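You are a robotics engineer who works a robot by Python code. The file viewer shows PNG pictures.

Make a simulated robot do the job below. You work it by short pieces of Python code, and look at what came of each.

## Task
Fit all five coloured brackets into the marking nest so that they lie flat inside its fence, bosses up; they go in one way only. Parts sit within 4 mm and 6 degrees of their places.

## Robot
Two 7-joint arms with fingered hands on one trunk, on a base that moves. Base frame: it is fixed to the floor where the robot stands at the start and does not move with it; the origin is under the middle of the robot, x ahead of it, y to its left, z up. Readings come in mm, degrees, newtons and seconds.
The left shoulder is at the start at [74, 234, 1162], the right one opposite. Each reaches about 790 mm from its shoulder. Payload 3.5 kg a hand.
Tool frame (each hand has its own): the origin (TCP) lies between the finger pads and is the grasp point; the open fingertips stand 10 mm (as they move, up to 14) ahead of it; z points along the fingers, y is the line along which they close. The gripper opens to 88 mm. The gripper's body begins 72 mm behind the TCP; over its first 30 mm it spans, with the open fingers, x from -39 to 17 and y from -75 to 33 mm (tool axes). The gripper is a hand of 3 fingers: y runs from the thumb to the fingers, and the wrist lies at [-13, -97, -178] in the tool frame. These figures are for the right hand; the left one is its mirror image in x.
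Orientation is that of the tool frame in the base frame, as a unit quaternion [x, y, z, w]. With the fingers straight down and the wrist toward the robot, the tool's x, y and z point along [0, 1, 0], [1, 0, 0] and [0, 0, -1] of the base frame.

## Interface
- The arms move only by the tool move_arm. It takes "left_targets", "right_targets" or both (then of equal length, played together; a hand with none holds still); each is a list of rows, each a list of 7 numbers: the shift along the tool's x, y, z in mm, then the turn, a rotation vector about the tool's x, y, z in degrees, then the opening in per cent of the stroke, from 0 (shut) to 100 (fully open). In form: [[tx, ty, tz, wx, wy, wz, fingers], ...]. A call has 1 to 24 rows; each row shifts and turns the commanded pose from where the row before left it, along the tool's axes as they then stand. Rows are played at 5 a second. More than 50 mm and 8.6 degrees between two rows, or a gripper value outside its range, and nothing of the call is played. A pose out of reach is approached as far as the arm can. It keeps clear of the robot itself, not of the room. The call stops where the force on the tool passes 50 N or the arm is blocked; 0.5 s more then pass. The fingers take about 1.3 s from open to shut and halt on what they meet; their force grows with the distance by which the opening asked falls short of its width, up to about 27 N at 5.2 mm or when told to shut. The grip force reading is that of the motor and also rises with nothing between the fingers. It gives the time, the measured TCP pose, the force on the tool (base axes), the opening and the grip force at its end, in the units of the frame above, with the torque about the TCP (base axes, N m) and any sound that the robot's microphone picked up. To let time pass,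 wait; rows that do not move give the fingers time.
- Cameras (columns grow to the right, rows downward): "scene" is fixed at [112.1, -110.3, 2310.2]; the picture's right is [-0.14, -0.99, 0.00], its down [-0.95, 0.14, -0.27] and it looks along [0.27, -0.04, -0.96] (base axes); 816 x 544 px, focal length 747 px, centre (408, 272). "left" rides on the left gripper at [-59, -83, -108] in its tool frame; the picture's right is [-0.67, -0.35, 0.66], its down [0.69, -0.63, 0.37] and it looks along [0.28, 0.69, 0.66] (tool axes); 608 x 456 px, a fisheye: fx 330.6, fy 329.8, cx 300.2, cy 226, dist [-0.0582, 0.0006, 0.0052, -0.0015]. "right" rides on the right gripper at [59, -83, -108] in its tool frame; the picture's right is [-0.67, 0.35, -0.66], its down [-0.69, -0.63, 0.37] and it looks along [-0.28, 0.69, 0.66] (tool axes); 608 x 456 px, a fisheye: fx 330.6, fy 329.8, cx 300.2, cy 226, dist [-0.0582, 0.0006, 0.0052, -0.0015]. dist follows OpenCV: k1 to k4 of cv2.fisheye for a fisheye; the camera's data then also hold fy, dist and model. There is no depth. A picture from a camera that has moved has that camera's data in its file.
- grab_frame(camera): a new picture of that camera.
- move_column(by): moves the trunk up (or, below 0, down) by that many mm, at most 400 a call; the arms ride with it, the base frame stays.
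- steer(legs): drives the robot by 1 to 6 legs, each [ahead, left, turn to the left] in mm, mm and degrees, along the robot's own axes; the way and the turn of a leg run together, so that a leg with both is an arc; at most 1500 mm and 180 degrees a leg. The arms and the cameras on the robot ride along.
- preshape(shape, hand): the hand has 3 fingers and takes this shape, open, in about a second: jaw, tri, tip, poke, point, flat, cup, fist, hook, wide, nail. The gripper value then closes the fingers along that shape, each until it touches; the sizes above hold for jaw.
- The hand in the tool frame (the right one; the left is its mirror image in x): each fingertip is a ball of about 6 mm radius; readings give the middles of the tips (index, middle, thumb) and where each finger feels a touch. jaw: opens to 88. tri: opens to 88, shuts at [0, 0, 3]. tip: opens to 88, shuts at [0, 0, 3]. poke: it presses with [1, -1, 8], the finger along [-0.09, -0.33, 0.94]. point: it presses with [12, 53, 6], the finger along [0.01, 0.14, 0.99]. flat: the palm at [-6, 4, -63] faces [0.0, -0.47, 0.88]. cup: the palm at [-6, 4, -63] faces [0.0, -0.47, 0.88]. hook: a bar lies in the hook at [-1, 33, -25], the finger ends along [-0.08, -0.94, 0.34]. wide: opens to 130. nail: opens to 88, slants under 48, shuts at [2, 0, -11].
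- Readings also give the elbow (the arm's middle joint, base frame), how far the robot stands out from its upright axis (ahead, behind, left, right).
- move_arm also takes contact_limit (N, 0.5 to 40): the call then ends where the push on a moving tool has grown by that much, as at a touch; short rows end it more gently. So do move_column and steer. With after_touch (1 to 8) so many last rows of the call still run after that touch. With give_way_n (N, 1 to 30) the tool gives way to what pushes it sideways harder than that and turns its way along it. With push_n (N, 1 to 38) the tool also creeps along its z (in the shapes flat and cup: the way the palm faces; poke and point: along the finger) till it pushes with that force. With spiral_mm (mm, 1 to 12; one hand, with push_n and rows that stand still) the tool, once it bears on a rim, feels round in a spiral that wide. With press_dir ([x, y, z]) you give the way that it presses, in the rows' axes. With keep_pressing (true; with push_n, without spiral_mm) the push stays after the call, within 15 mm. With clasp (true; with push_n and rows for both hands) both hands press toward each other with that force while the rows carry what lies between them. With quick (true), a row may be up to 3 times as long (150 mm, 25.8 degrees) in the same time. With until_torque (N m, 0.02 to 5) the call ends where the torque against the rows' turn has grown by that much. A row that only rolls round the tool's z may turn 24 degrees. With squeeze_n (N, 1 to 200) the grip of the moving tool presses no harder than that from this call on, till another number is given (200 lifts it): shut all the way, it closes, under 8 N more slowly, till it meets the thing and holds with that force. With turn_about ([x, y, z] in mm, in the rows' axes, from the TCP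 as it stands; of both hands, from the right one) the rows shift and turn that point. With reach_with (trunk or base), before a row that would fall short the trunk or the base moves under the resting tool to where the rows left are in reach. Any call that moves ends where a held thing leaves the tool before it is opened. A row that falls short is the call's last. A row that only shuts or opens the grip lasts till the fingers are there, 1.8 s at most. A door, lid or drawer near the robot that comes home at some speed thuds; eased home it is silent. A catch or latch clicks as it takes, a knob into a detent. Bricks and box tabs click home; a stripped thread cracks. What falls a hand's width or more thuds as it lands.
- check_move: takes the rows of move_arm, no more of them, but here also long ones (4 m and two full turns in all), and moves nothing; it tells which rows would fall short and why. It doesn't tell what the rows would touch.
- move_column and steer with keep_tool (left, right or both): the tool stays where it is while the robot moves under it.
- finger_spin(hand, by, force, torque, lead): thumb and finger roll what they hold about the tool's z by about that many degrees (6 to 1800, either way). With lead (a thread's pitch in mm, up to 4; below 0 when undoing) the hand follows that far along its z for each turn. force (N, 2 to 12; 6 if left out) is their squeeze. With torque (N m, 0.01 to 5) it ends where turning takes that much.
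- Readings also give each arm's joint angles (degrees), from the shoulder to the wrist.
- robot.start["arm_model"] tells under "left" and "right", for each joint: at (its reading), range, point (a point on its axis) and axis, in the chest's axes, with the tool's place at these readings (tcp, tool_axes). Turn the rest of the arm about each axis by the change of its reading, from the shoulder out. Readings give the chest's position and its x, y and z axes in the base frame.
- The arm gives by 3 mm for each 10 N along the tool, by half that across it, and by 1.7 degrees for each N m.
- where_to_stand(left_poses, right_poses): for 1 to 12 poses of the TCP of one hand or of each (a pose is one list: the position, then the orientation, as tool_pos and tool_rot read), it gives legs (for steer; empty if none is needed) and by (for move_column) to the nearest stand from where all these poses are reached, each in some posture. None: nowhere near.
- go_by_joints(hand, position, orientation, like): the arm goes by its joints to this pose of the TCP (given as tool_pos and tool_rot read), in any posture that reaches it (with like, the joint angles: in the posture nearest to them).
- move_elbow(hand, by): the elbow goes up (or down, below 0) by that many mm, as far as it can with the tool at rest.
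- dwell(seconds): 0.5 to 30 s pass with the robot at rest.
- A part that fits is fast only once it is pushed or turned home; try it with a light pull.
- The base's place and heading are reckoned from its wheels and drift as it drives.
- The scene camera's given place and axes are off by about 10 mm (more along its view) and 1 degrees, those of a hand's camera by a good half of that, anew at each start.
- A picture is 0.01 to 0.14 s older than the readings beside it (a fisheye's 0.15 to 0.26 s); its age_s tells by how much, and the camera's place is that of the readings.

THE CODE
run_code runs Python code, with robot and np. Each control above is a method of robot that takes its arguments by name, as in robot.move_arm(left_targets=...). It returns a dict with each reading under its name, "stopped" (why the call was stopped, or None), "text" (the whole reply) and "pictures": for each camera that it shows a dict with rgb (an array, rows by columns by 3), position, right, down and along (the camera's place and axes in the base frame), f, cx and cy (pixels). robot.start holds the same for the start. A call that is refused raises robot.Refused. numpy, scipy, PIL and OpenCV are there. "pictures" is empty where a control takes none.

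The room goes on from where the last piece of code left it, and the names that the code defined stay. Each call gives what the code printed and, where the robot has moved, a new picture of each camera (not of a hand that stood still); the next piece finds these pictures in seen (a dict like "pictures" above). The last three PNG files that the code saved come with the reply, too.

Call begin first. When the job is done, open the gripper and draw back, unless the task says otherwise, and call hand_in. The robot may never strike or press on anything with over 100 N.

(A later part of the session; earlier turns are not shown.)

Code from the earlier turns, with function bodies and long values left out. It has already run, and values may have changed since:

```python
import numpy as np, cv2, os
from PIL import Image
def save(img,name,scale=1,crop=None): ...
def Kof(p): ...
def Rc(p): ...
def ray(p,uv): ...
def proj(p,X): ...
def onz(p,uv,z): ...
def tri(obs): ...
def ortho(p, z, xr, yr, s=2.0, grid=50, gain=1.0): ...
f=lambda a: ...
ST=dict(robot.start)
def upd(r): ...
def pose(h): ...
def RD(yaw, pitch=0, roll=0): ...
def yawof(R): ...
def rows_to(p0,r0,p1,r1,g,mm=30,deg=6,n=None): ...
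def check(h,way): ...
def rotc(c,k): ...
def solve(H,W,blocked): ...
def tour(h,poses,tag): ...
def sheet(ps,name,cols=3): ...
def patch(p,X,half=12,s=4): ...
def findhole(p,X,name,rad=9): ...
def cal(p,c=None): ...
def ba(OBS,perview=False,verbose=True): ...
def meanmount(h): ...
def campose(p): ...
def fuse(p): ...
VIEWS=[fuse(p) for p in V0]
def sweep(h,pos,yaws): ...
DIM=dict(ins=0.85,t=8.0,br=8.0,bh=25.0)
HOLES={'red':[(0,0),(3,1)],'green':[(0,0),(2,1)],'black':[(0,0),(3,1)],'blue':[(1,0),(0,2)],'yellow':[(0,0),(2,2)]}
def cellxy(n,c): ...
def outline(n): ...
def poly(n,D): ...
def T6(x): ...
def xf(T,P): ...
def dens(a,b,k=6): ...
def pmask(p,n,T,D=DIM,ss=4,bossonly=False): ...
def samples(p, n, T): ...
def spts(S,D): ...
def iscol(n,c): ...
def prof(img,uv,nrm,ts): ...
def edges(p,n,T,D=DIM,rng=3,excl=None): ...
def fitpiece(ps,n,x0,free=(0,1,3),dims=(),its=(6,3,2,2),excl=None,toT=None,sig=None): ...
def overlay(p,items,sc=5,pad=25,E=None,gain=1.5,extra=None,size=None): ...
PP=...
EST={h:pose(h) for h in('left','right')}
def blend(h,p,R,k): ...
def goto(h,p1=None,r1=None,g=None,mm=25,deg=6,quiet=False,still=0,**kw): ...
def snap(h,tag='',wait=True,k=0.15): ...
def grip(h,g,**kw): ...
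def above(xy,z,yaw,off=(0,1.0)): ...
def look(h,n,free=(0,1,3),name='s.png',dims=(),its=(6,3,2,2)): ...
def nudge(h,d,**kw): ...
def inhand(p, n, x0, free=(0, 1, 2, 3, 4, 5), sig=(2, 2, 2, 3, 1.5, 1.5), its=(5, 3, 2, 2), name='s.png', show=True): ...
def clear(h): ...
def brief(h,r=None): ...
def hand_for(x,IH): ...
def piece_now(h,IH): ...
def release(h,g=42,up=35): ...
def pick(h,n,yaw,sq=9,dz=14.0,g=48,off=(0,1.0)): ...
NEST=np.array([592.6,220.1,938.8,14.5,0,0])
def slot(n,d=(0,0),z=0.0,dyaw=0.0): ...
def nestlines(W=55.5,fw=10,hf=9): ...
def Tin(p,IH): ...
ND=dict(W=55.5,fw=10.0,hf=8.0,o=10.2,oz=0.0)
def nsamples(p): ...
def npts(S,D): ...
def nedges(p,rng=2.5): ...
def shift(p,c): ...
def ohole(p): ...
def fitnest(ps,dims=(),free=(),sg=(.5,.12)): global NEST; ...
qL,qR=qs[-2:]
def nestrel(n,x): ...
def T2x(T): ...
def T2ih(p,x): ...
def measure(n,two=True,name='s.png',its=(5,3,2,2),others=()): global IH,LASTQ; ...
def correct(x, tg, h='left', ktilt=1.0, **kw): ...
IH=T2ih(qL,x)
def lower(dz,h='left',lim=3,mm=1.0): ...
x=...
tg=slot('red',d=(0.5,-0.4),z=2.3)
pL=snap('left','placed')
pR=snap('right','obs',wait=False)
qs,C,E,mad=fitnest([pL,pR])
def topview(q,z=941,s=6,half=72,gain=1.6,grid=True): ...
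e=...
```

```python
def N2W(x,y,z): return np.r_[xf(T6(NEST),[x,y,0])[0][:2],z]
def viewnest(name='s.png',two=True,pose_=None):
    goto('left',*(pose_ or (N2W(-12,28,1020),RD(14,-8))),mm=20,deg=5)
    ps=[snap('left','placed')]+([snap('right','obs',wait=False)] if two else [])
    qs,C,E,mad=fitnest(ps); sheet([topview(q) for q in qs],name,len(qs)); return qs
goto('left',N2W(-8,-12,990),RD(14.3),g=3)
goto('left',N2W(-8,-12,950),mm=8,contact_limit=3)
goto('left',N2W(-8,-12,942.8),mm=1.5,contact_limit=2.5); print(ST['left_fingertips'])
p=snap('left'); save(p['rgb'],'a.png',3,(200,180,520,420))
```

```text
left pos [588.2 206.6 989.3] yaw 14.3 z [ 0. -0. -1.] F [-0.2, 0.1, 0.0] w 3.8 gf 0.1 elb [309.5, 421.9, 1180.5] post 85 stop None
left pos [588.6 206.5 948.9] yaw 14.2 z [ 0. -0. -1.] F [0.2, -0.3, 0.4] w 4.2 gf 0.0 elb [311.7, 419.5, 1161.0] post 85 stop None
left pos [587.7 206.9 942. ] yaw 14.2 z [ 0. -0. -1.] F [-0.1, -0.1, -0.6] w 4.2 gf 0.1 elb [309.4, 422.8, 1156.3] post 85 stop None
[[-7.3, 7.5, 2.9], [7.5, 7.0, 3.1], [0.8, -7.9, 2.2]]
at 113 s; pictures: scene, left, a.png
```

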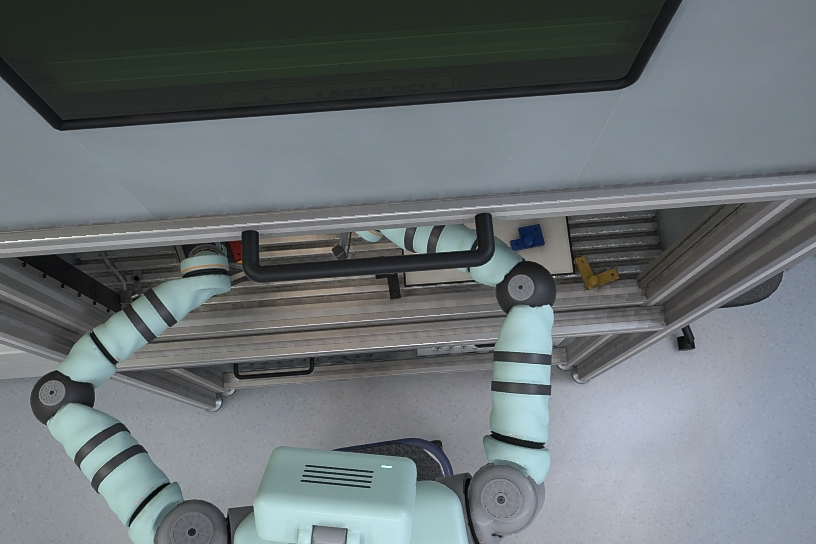

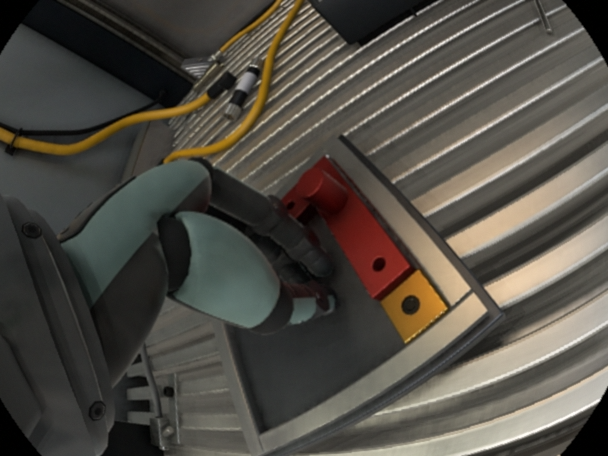

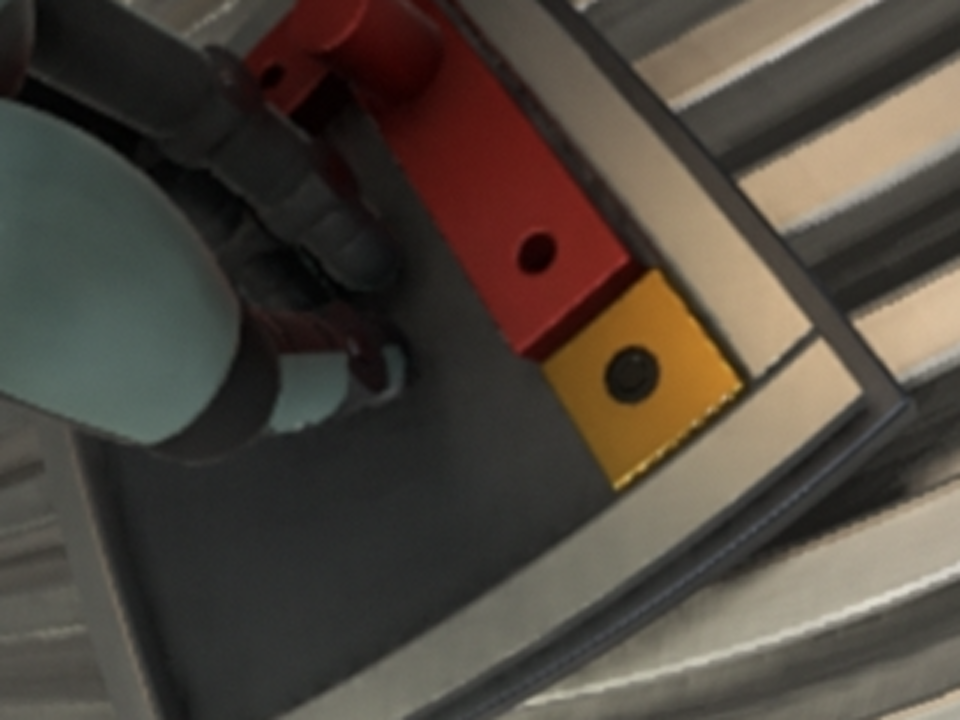

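```python
goto('left',N2W(-8,-23,942.8),mm=0.8,contact_limit=2)
p=snap('left'); save(p['rgb'],'a.png',3,(200,180,520,420))
goto('left',N2W(-8,-14,943.5),mm=3)
goto('left',N2W(-8,-12,990),mm=10)
qs=viewnest()
def holes_in_nest(qs,n):
    out=[]
    for hc in HOLES[n]:
        X=xf(T6(slot(n,z=2.3)),np.r_[cellxy(n,hc),0])[0]; o=[(q,findhole(q,X,n,rad=4)[0]) for q in qs]; o=[u for u in o if u[1] is not None]
        Ti=T6(NEST)[1].inv()
        if len(o)>1: P,e=tri(o); print(n,hc,'3d offset',Ti.apply(P-X),e)
        elif o: print(n,hc,'offset',Ti.apply(onz(o[0][0],o[0][1],X[2])[0]-X)[:2])
holes_in_nest(qs,'red')
```

```text
! off by 2.0 mm 0.0 deg stopped in row 13 (left hand): the force on the tool changed by as much as was asked; the commanded pose now lies on the row's line, as far along as the tool got
left pos [590.3 198.  943.2] yaw 14.3 z [ 0. -0. -1.] F [-0.3, 2.0, 0.7] w 2.9 gf 0.2 elb [317.2, 414.3, 1153.9] post 84 stop stopped in row 13 (left hand): the force on the tool changed by as much as was asked; the commanded pose now lies on the row's line, as far along as the tool got
left pos [587.8 203.5 942.6] yaw 14.2 z [ 0. -0. -1.] F [0.1, 0.3, -1.0] w 4.6 gf 0.1 elb [312.5, 416.1, 1153.6] post 86 stop None
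left pos [586.9 205.9 989.6] yaw 14.2 z [ 0. -0. -1.] F [0.1, 0.2, 0.2] w 4.6 gf 0.1 elb [308.4, 425.0, 1178.7] post 84 stop None
left pos [ 574.3  244.1 1019.3] yaw 13.8 z [-0.14 -0.03 -0.99] F [1.0, 0.4, -0.7] w 4.6 gf 0.0 elb [292.4, 438.7, 1198.4] post 79 stop None
red (0, 0) 3d offset [-0.18 -0.8  -0.03] [0.2, 0.2]
red (3, 1) offset [ 0.14 -0.73]
at 120 s; pictures: scene, left, a.png, s.png
```

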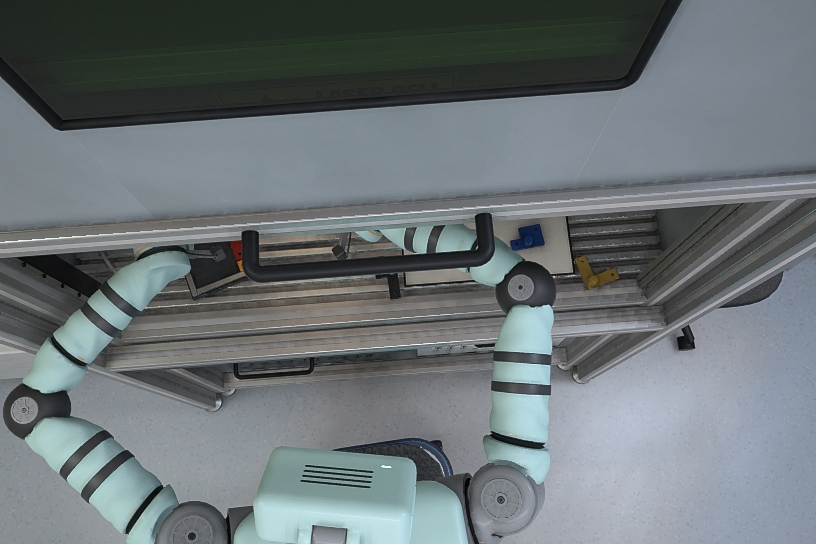

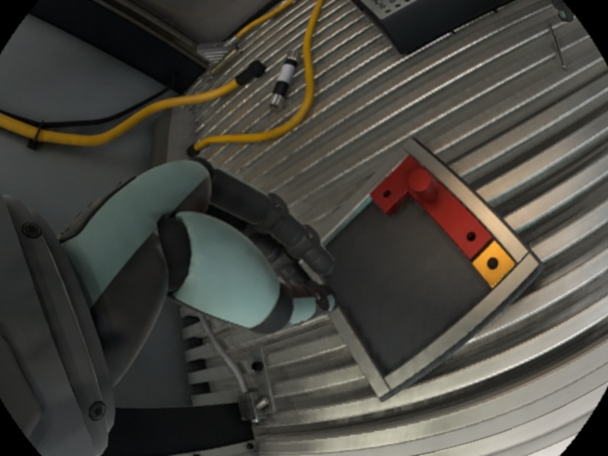

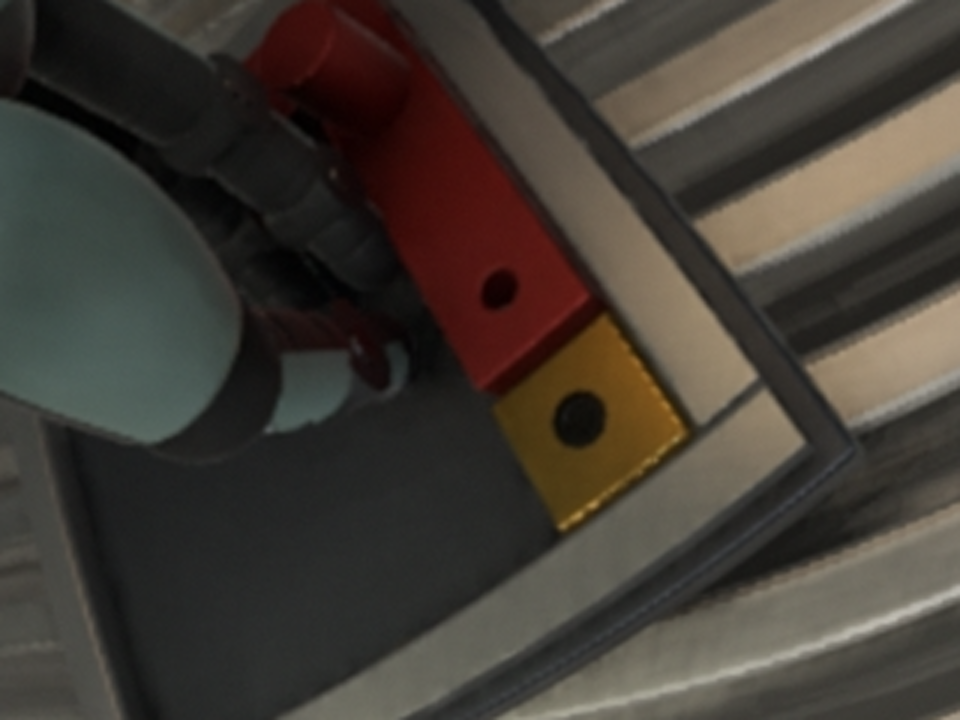

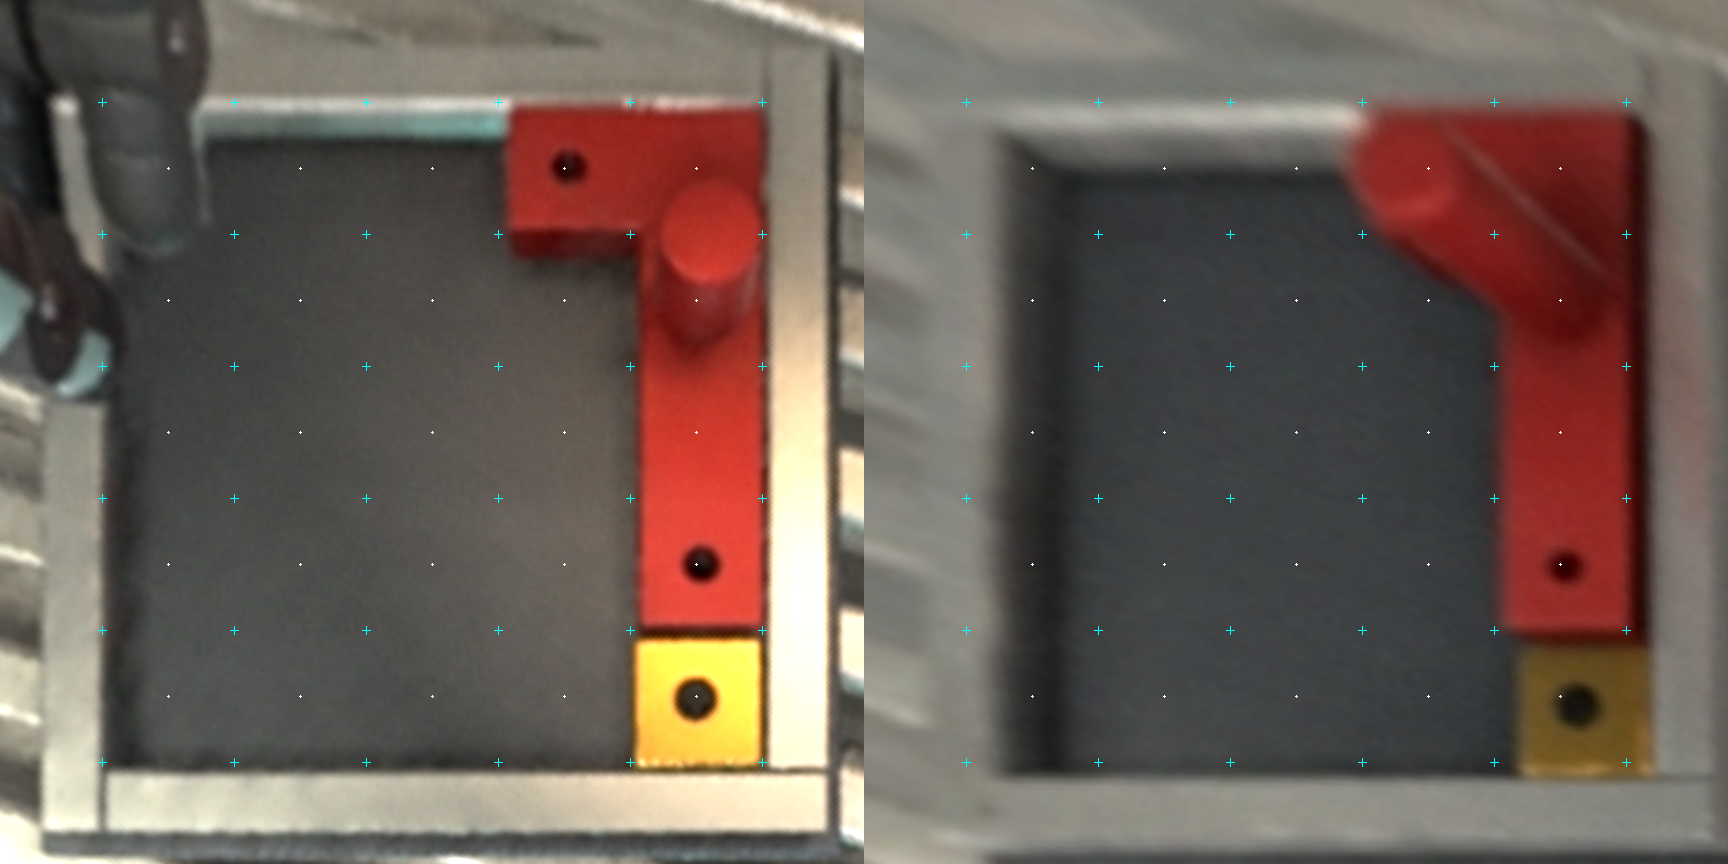

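```python
DIM.update(ins=0.8)
PP['blue']=np.array([524.3,-383.2,934.8,3.0,0,0])
goto('right',(580,-120,1030),RD(15))
goto('right',(530,-340,1010),RD(-10))
IHR=pick('right','blue',-10,sq=12)
```

```text
right pos [ 580.1 -120.4 1029.5] yaw 14.8 z [-0. -0. -1.] F [0.3, -1.0, -0.1] w 35.4 gf 0.0 elb [312.8, -380.6, 1277.7] post 207 stop None
right pos [ 530.7 -340.2 1010.1] yaw -10.0 z [ 0.01 -0.   -1.  ] F [-0.5, 0.2, 0.2] w 35.4 gf 0.0 elb [197.6, -491.1, 1263.1] post 169 stop None
right pos [ 524.2 -382.7  976.5] yaw -10.0 z [ 0.01 -0.   -1.  ] F [0.4, -0.3, 0.2] w 41.8 gf 0.0 elb [183.0, -500.2, 1256.7] post 156 stop None
Traceback (most recent call last):
  File "code22", line 8, in pick
    p,x=look(h,n); PP[n][[0,1,3]]=x[[0,1,3]]
        ~~~~^^^^^
  File "code17", line 6, in look
    p=snap(h,n); x,D,info=fitpiece([p],n,PP[n],free=free,dims=dims,its=its)
                          ~~~~~~~~^^^^^^^^^^^^^^^^^^^^^^^^^^^^^^^^^^^^^^^^^
  File "code15", line 92, in fitpiece
    s=least_squares(res,np.r_[x[free],[D[k] for k in dims]],loss='cauchy',f_scale=max(.4,rng/5))
  File "code15", line 91, in res
    return np.concatenate(r)
           ~~~~~~~~~~~~~~^^^
ValueError: need at least one array to concatenate
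at 127 s; pictures: scene, right
```

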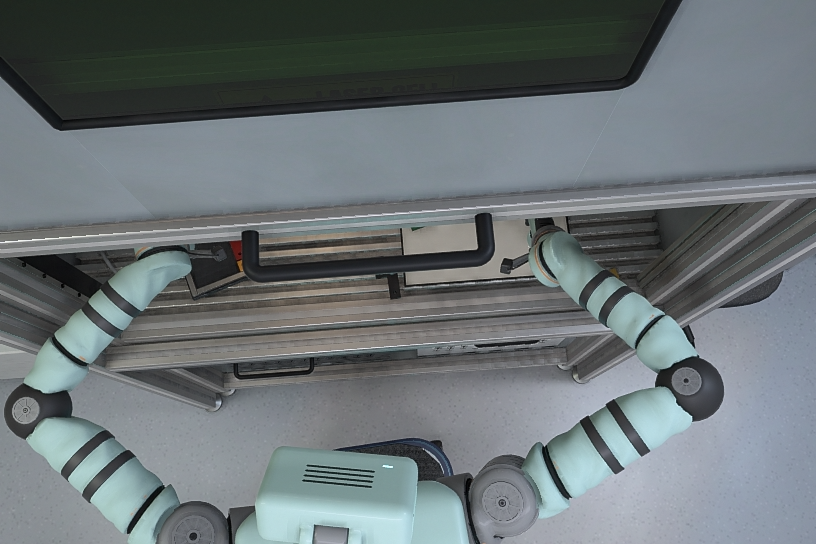

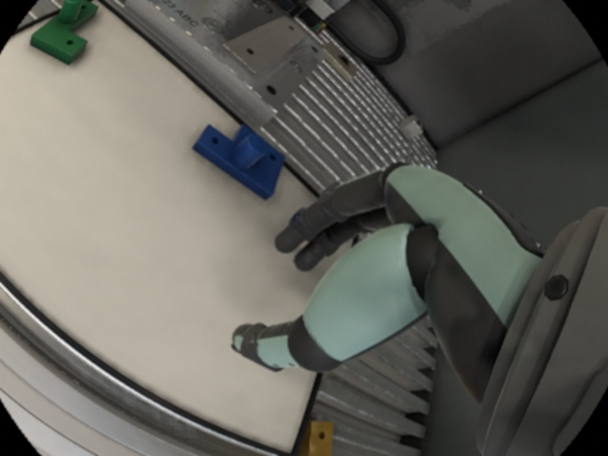

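```python
p=cal(VIEWS[-1]); print(p['tcp'],onz(p,[(215,141),(272,157),(69,42)],935), onz(p,[(321,435)],929.5))
Image.fromarray(ortho(p,935,(400,720),(-560,-120),3,gain=1.3)).save('s.png')
print(ST['text'][-600:])
```

```text
[ 523.7  -383.    976.32] [[ 614.58 -327.93  935.  ]
 [ 640.58 -369.64  935.  ]
 [ 600.57 -193.35  935.  ]] [[ 471.01 -478.56  929.5 ]]
taken
at 127 s; pictures: s.png
```

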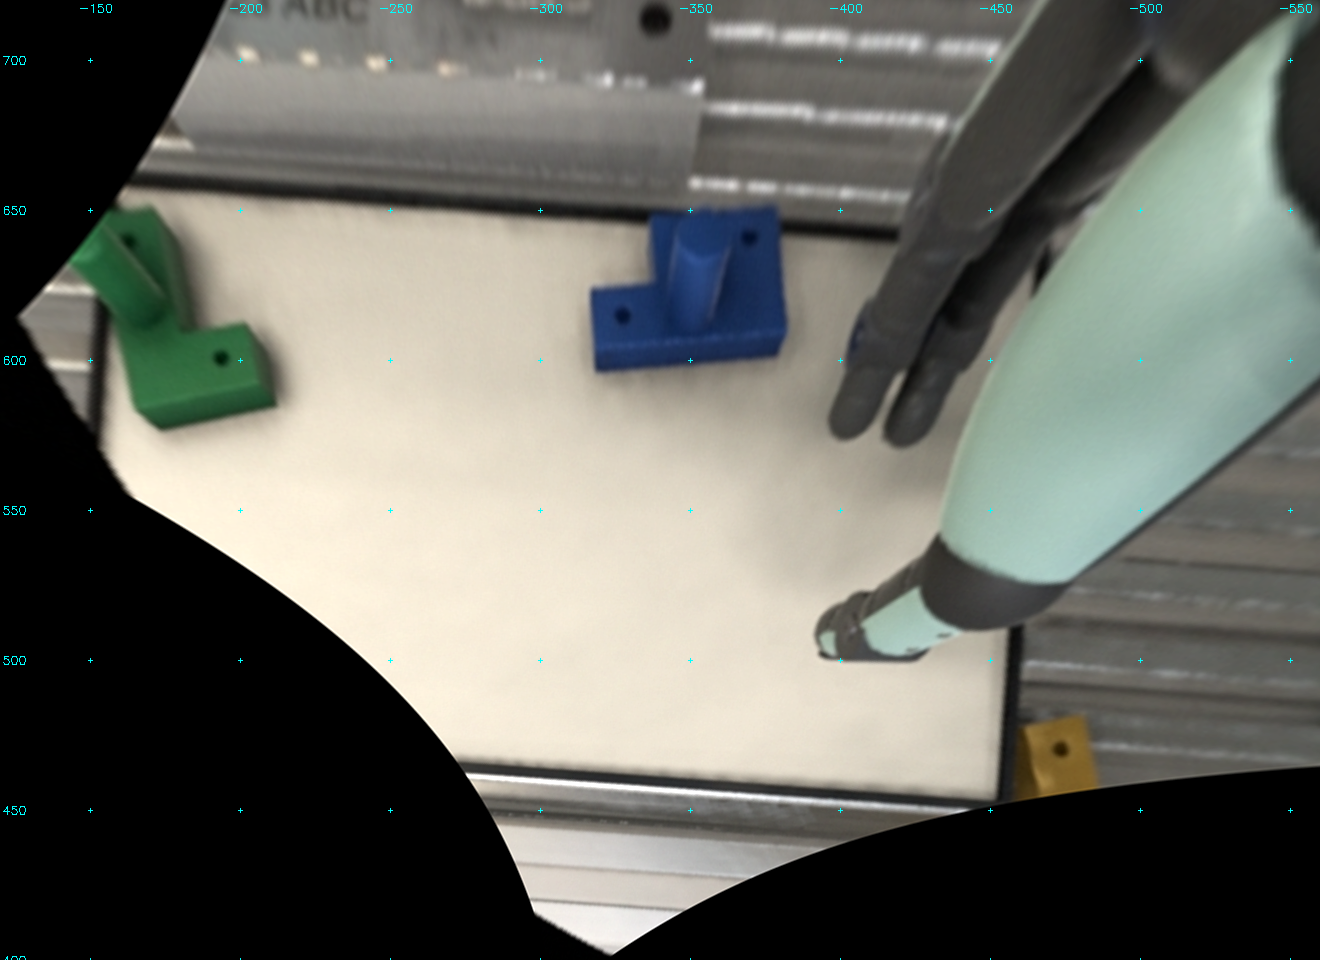

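```python
PP['blue']=np.array([616.5,-350,934.8,5.0,0,0])
p,x=look('right','blue'); PP['blue'][[0,1,3]]=x[[0,1,3]]
goto('right',EST['right'][0]+[0,0,15])
IHR=pick('right','blue',-5,sq=12)
```

```text
blue [ 617.19 -349.68  934.8     5.11    0.      0.  ] 126 0.14 {} in tool [48.9  86.16 42.17]
right pos [ 523.5 -383.2  992.4] yaw -10.0 z [ 0.01 -0.   -1.  ] F [0.6, -0.3, -0.5] w 41.8 gf 0.1 elb [178.0, -502.3, 1256.4] post 156 stop None
right pos [ 615.6 -349.4  975.8] yaw -4.8 z [ 0.  0. -1.] F [-0.7, -0.6, 0.4] w 41.8 gf 0.0 elb [260.6, -457.6, 1244.9] post 154 stop None
blue [ 615.97 -350.9   934.8     5.55    0.      0.  ] 93 0.24 {} in tool [-0.97 -0.74 40.7 ]
right pos [ 615.5 -351.8  948.1] yaw -4.8 z [-0.  0. -1.] F [-0.3, -0.7, 0.2] w 41.8 gf 0.1 elb [264.8, -460.3, 1229.2] post 151 stop None
blue [ 616.21 -351.78  934.8     4.97    0.      0.  ] 76 0.15 {} in tool [-0.61  0.95 13.54]
right w 20.9 gf 0.0 tips [[6.7, 14.5, 2.3], [-7.1, 15.6, 3.3], [0.4, -14.1, 2.4]] F [0.1, 0.6, 0.4] None {}
right w 7.8 gf 5.2 tips [[6.9, 12.2, 3.5], [-6.7, 4.5, 3.5], [-0.1, -11.7, 3.8]] F [0.1, 0.5, -0.4] None {'right_touch': [[6.1, 7.9, 4.2], [-2.1, 3.1, 3.0], [1.8, -7.2, 3.3]]}
right pos [ 615.5 -350.2  974.6] yaw -4.8 z [ 0.  0. -1.] F [-0.1, 0.4, 0.4] w 4.0 gf 12.4 elb [257.1, -459.9, 1241.7] post 154 stop None
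in hand blue [  0.08   2.92 -14.16  21.36   0.47   6.85] 61 0.09
at 136 s; pictures: scene, right, s.png, a.png, b.png
```

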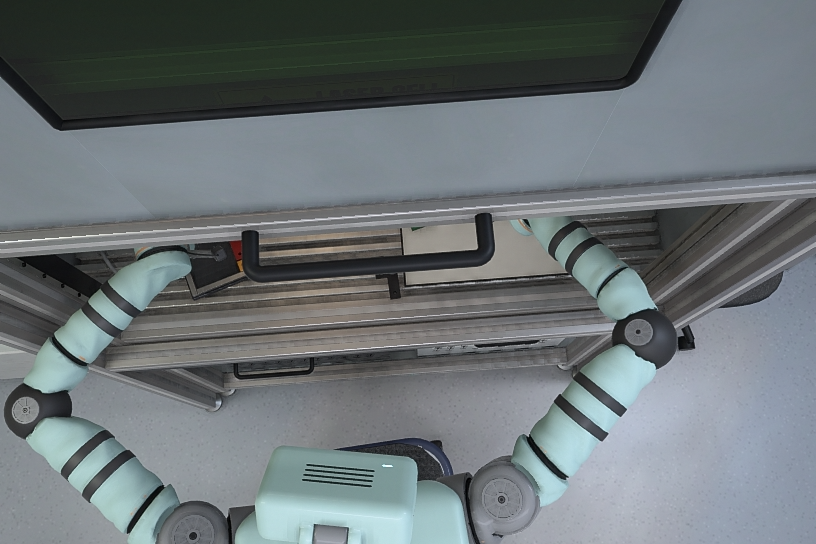

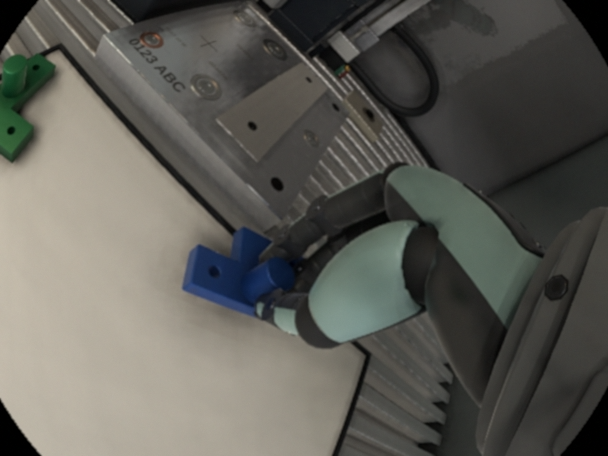

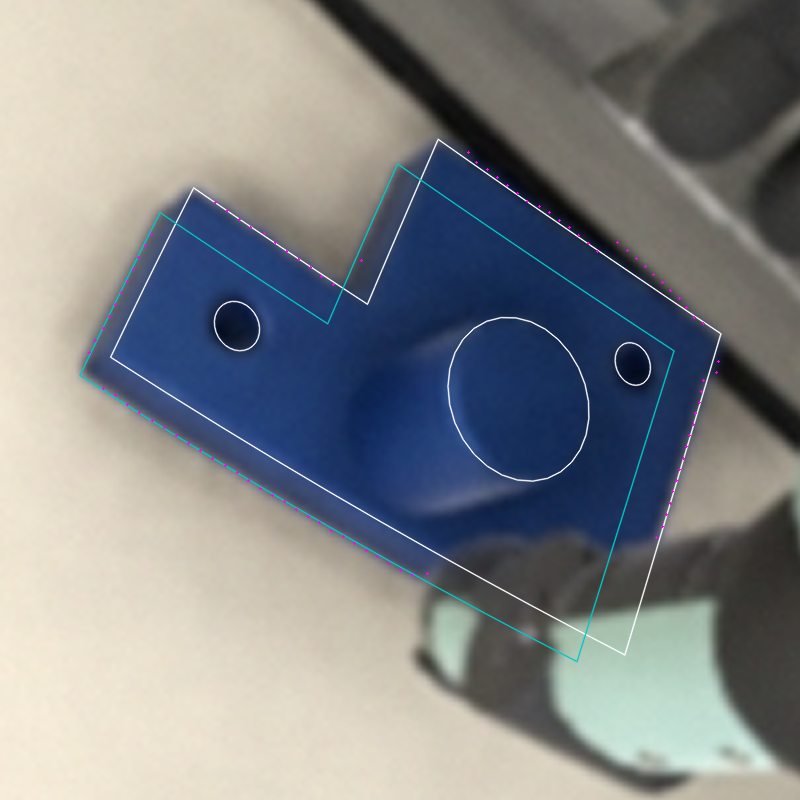

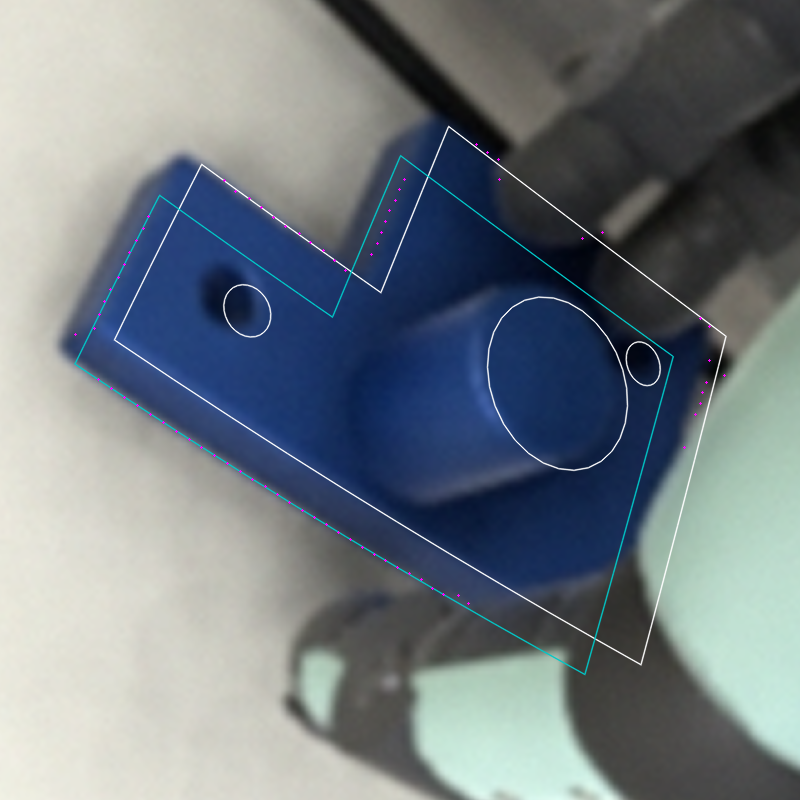

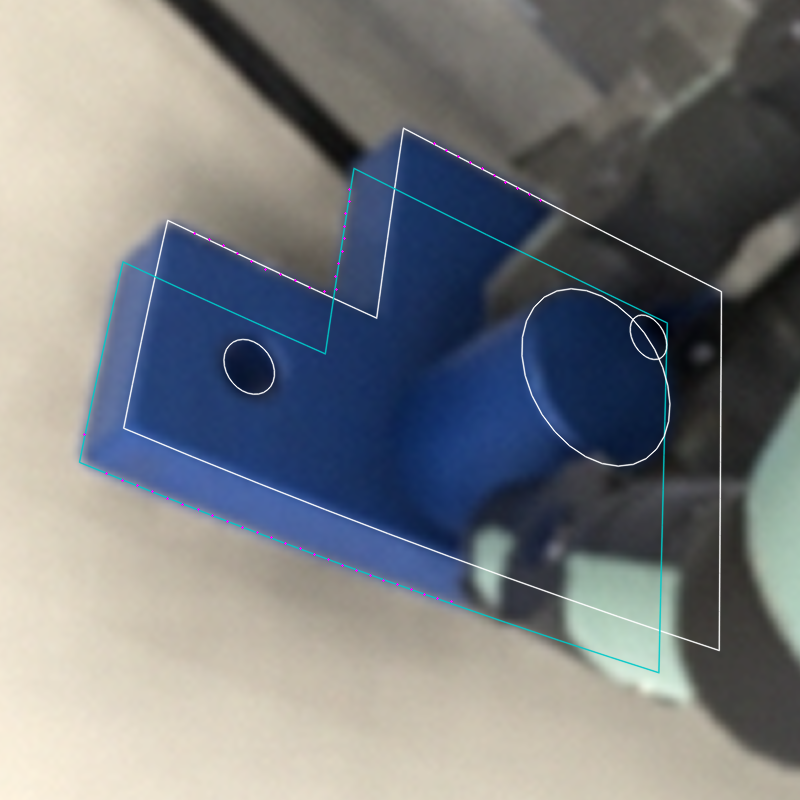

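```python
print(ST['right_fingertips'],ST.get('right_touch'))
def setdown(h,n,IHx,xy,yaw,z):
    goto(h,*hand_for([xy[0],xy[1],z+6,yaw],IHx),mm=8,deg=4)
    r=lower(10,h=h,lim=2.5)
    PP[n]=piece_now(h,IHx); print('set at',PP[n][:4]); PP[n][2]=z
pn=piece_now('right',IHR)
setdown('right','blue',IHR,pn[:2]-[10,0],pn[3],934.8)
release('right',g=45,up=28)
def iscol(n,c):
    r,g,b=c.T+1e-3
    return {'red':(r>1.7*g)&(r>1.7*b),'green':(g>1.25*r)&(g>1.15*b),'blue':(b>1.3*r)&(b>1.2*g),'yellow':(r>1.7*b)&(g>1.3*b)&(r<1.8*g),'black':(c.max(-1)<85)&(c.max(-1)-c.min(-1)<22)}[n]
p,x=look('right','blue',its=(10,6,4,3,2,2))
```

```text
[[8.5, 12.1, 4.2], [-8.4, 0.1, 1.3], [-0.4, -8.9, 0.9]] [[8.2, 8.9, 4.5], None, [-0.1, -4.4, 1.4]]
right pos [ 602.4 -351.4  954.1] yaw -5.2 z [ 0.11  0.03 -0.99] F [0.9, 0.4, -1.4] w 5.4 gf 11.7 elb [242.2, -476.2, 1232.4] post 149 stop None
  ! off by 3.1 mm 0.4 deg stopped in row 9 (right hand): the force on the tool changed by as much as was asked; the commanded pose now lies on the row's line, as far along as the tool got
right pos [ 603.4 -351.4  947.7] yaw -5.2 z [ 0.11  0.03 -0.99] F [-0.6, -0.2, 0.4] w 4.7 gf 12.0 elb [246.0, -476.1, 1227.3] post 148 stop stopped in row 9 (right hand): the force on the tool changed by as much as was asked; the commanded pose now lies on the row's line, as far along as the tool got
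   went down 6.9
set at [ 605.21 -348.41  933.75   16.47]
right w 19.4 gf 0.2 tips [[8.3, 15.8, 4.6], [-6.8, 13.6, 3.4], [0.2, -16.1, 1.9]] F [0.1, -0.6, 0.7] None {}
right w 37.5 gf 0.0 tips [[8.0, 25.9, 5.1], [-6.7, 26.2, 3.7], [0.7, -26.7, 2.7]] F [-0.1, 1.0, -0.2] None {}
right pos [ 602.7 -352.   976.4] yaw -5.2 z [ 0.11  0.03 -0.99] F [-1.4, 0.1, 0.6] w 37.7 gf 0.2 elb [240.1, -476.4, 1237.8] post 149 stop None
blue [ 604.25 -346.14  934.8    12.74    0.      0.  ] 106 0.08 {} in tool [ 4.34 -3.97 40.58]
at 143 s; pictures: scene, right, s.png
```

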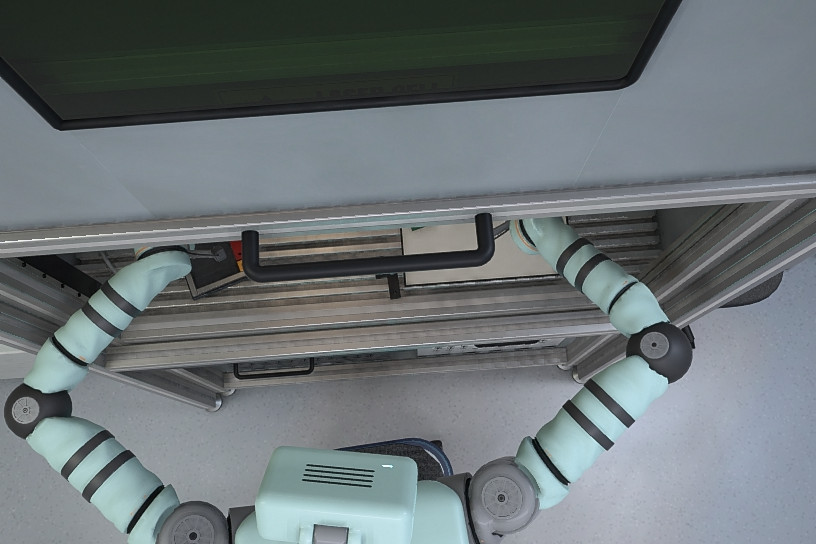

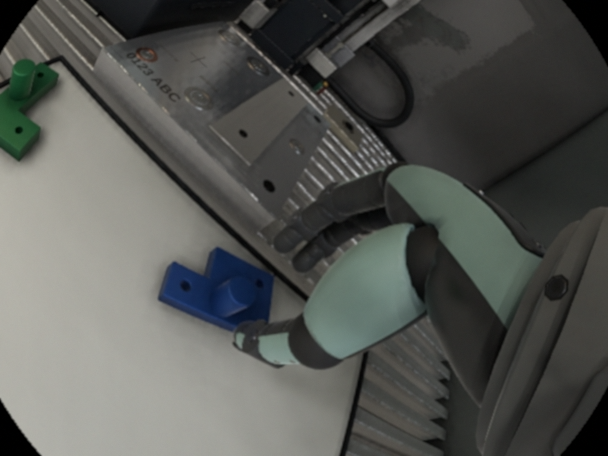

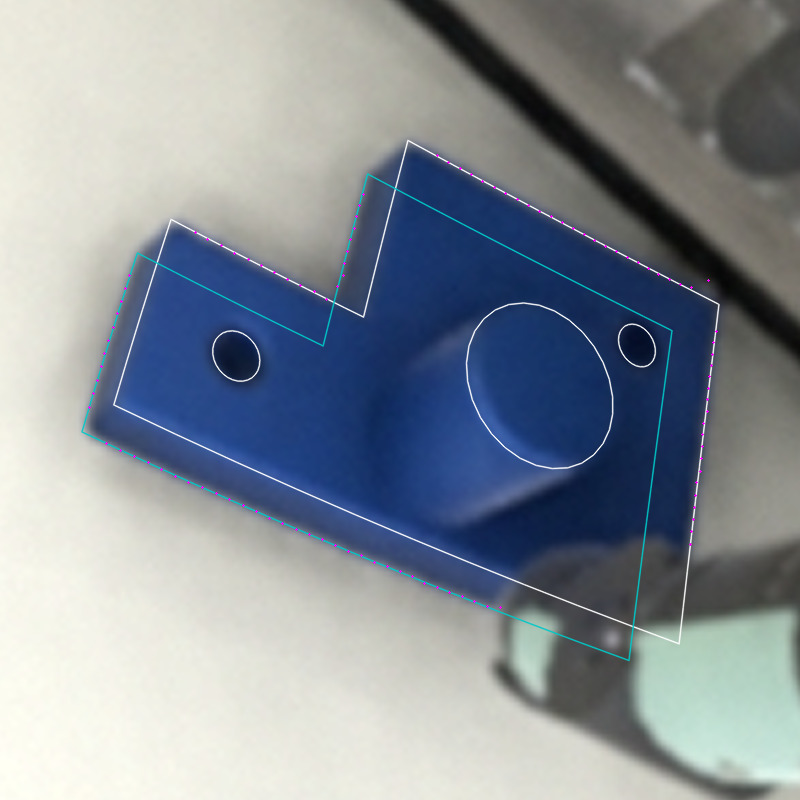

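```python
def ballring(p,c,r=6):
    X=p['tcp']+p['R'].apply(c); d=X-p['position']; d/=np.linalg.norm(d); u=np.cross(d,[0,0,1]);u/=np.linalg.norm(u);v=np.cross(d,u)
    an=np.linspace(0,2*np.pi,30); return X+r*(np.outer(np.cos(an),u)+np.outer(np.sin(an),v))
def look(h,n,free=(0,1,3),name='s.png',dims=(),its=(8,5,3,2,2)):
    p=snap(h,n); x,D,info=fitpiece([p],n,PP[n],free=free,dims=dims,its=its)
    print(n,x[:4],info['n'],info['mad'],{k:round(float(D[k]),2) for k in dims},'in tool',p['R'].inv().apply(x[:3]-p['tcp']))
    Image.fromarray(overlay(p,[(n,T6(x))],E=info['E'][0],size=800,pad=15,extra=[ballring(p,c) for c in ST[h+'_fingertips']])).save(name)
    return p,x
def approach(h,n,yaw,dz=14.0,g=48,off=(0,1.0)):
    z=PP[n][2]
    goto(h,*above(PP[n],z+42,yaw,off),g=g)
    p,x=look(h,n); PP[n][[0,1,3]]=x[[0,1,3]]
    r=goto(h,*above(PP[n],z+dz,yaw,off),mm=7,contact_limit=5)
    if r['stopped']: return None
    grip(h,32)
    p,x=look(h,n,name='a.png'); PP[n][[0,1,3]]=x[[0,1,3]]; e=p['R'].inv().apply(x[:3]-p['tcp'])
    d=np.array([e[0]-off[0],e[1]-off[1],0]); print('offset',d); return d
def close(h,n,d,sq=12,dz=14):
    if np.linalg.norm(d)>.4: nudge(h,d,quiet=True)
    yaw=yawof(EST[h][1])
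    grip(h,22); grip(h,0,squeeze_n=sq); upd(robot.dwell(seconds=0.6)); print(ST[h+'_fingertips'],ST.get(h+'_touch'),ST[h+'_finger_force'])
    goto(h,EST[h][0]+[0,0,25],mm=6)
    p=snap(h); print(ST[h+'_fingertips'],ST.get(h+'_touch')); return inhand(p,n,[1.5,0,-dz,PP[n][3]-yaw,0,0],sig=(2,2,2,4,3,3),its=(8,5,3,2,2),name='b.png')
PP['blue'][[0,1,3]]=x[[0,1,3]]
d=approach('right','blue',0)
```

```text
right pos [ 604.3 -345.3  977.8] yaw -0.1 z [-0. -0. -1.] F [-0.1, 0.3, -0.5] w 40.6 gf 0.1 elb [249.6, -463.7, 1246.3] post 153 stop None
blue [ 605.48 -346.2   934.8    12.86] 106 0.1 {} in tool [-0.32  1.13 42.81]
right pos [ 605.  -347.2  947.9] yaw -0.1 z [-0. -0. -1.] F [-0.3, 0.0, 0.2] w 40.6 gf 0.1 elb [255.6, -463.3, 1231.1] post 151 stop None
right w 27.9 gf 0.1 tips [[6.8, 20.1, 2.4], [-7.0, 18.8, 2.7], [0.5, -19.8, 2.9]] F [-0.8, 0.9, 0.4] None {}
blue [ 603.79 -346.55  934.8    12.78] 70 0.08 {} in tool [-0.01 -0.04 13.25]
offset [-0.01 -1.04  0.  ]
at 148 s; pictures: scene, right, s.png, a.png
```

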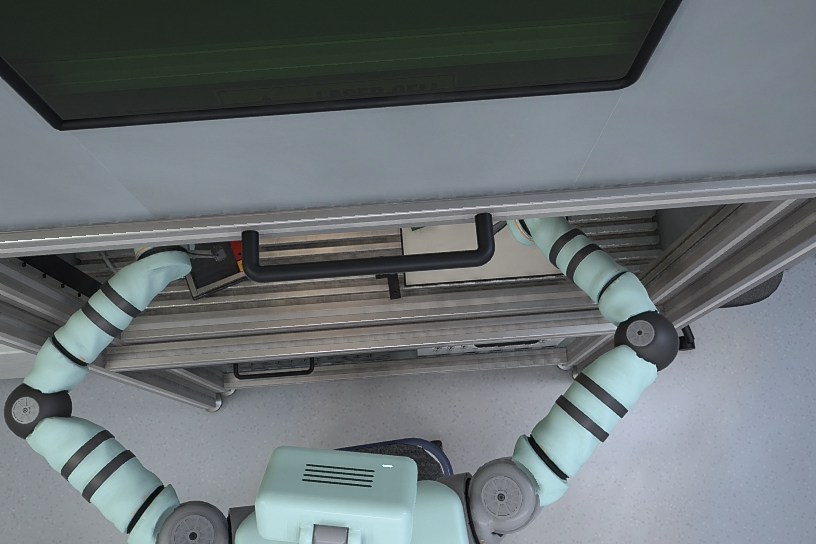

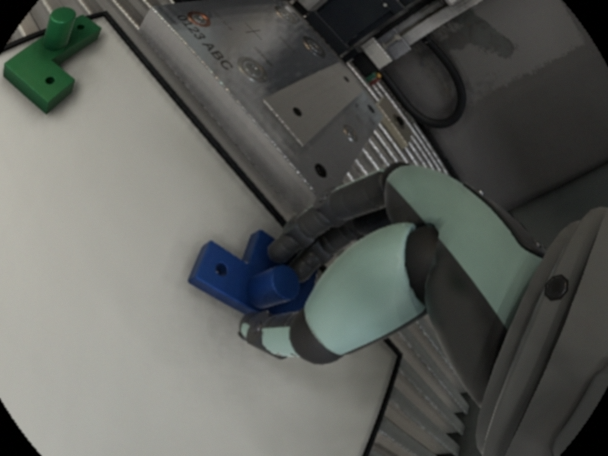

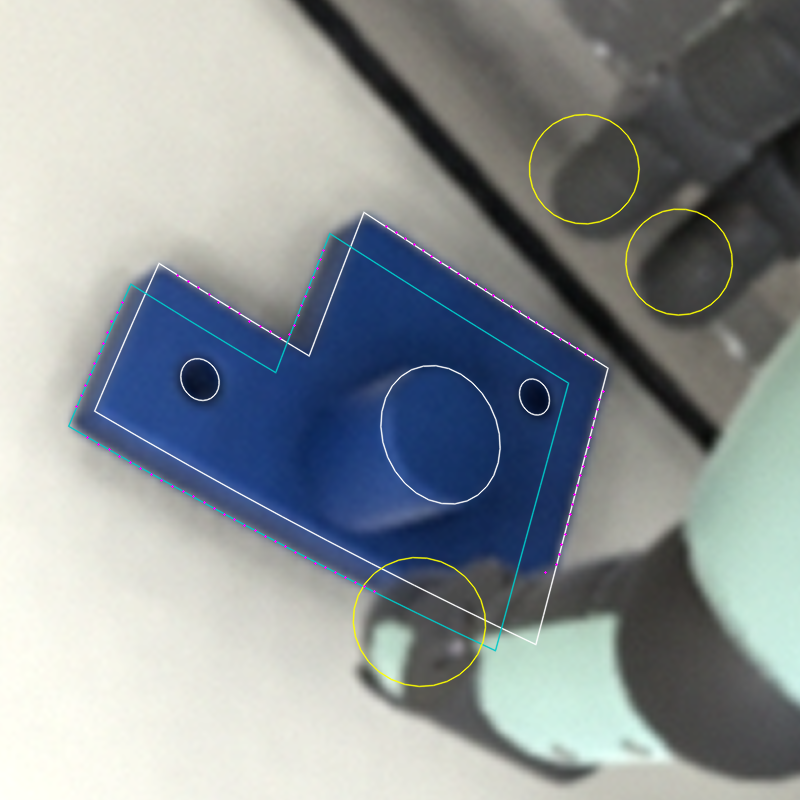

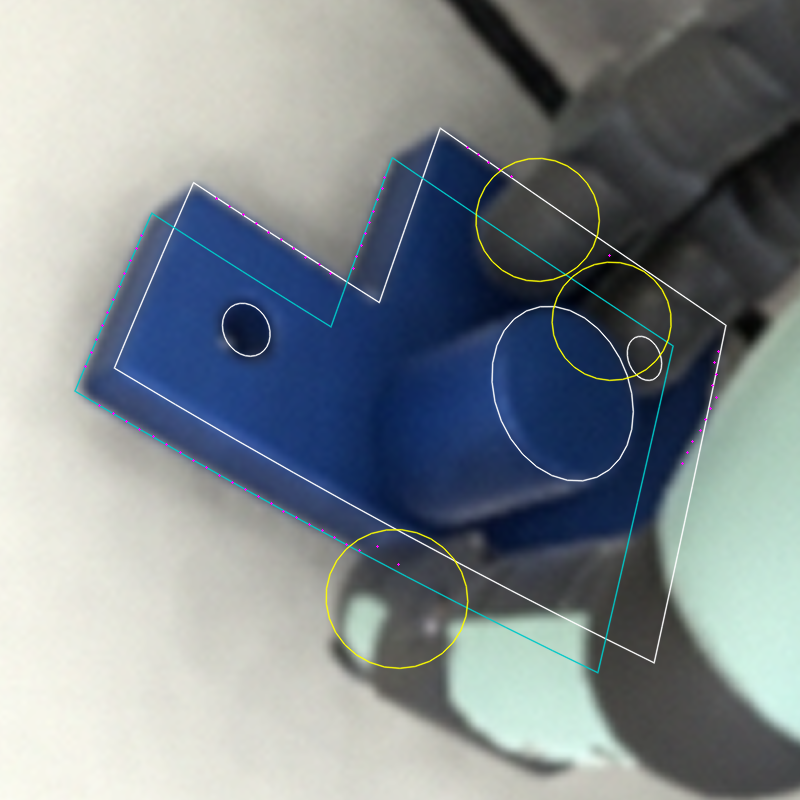

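```python
OFFR=(-1.7,0.6)
IHR=close('right','blue',np.array([-0.01+1.7,-0.04-0.6,0]),sq=12)
```

```text
right w 17.9 gf 0.0 tips [[7.0, 15.0, 3.6], [-7.2, 15.1, 3.0], [0.1, -15.6, 2.2]] F [-0.6, 0.7, 0.5] None {}
right w 9.0 gf 8.2 tips [[8.6, 9.3, 3.9], [-7.7, 9.9, 2.8], [-0.2, -12.3, 2.0]] F [-0.5, 0.3, -0.3] None {'right_touch': [[5.0, 5.9, 4.2], [-5.5, 6.0, 3.3], [-0.7, -7.2, 1.8]]}
[[7.3, 8.9, 3.2], [-7.2, 9.3, 3.2], [-0.2, -12.3, 2.0]] [[5.2, 6.6, 2.9], [-4.8, 5.8, 4.5], [-0.1, -8.2, 1.7]] 10.1
right pos [ 603.9 -344.2  972.9] yaw -0.1 z [ 0.  0. -1.] F [-0.9, 0.0, -1.0] w 8.4 gf 12.0 elb [253.0, -462.2, 1241.8] post 154 stop None
[[7.3, 8.9, 3.2], [-8.0, 8.9, 2.9], [-0.2, -11.4, 1.9]] [[5.9, 6.1, 2.8], [-6.0, 6.3, 2.5], [0.7, -7.4, 2.2]]
in hand blue [  0.02  -2.08 -13.66  10.57   1.33   1.5 ] 63 0.11
at 153 s; pictures: scene, right, b.png
```

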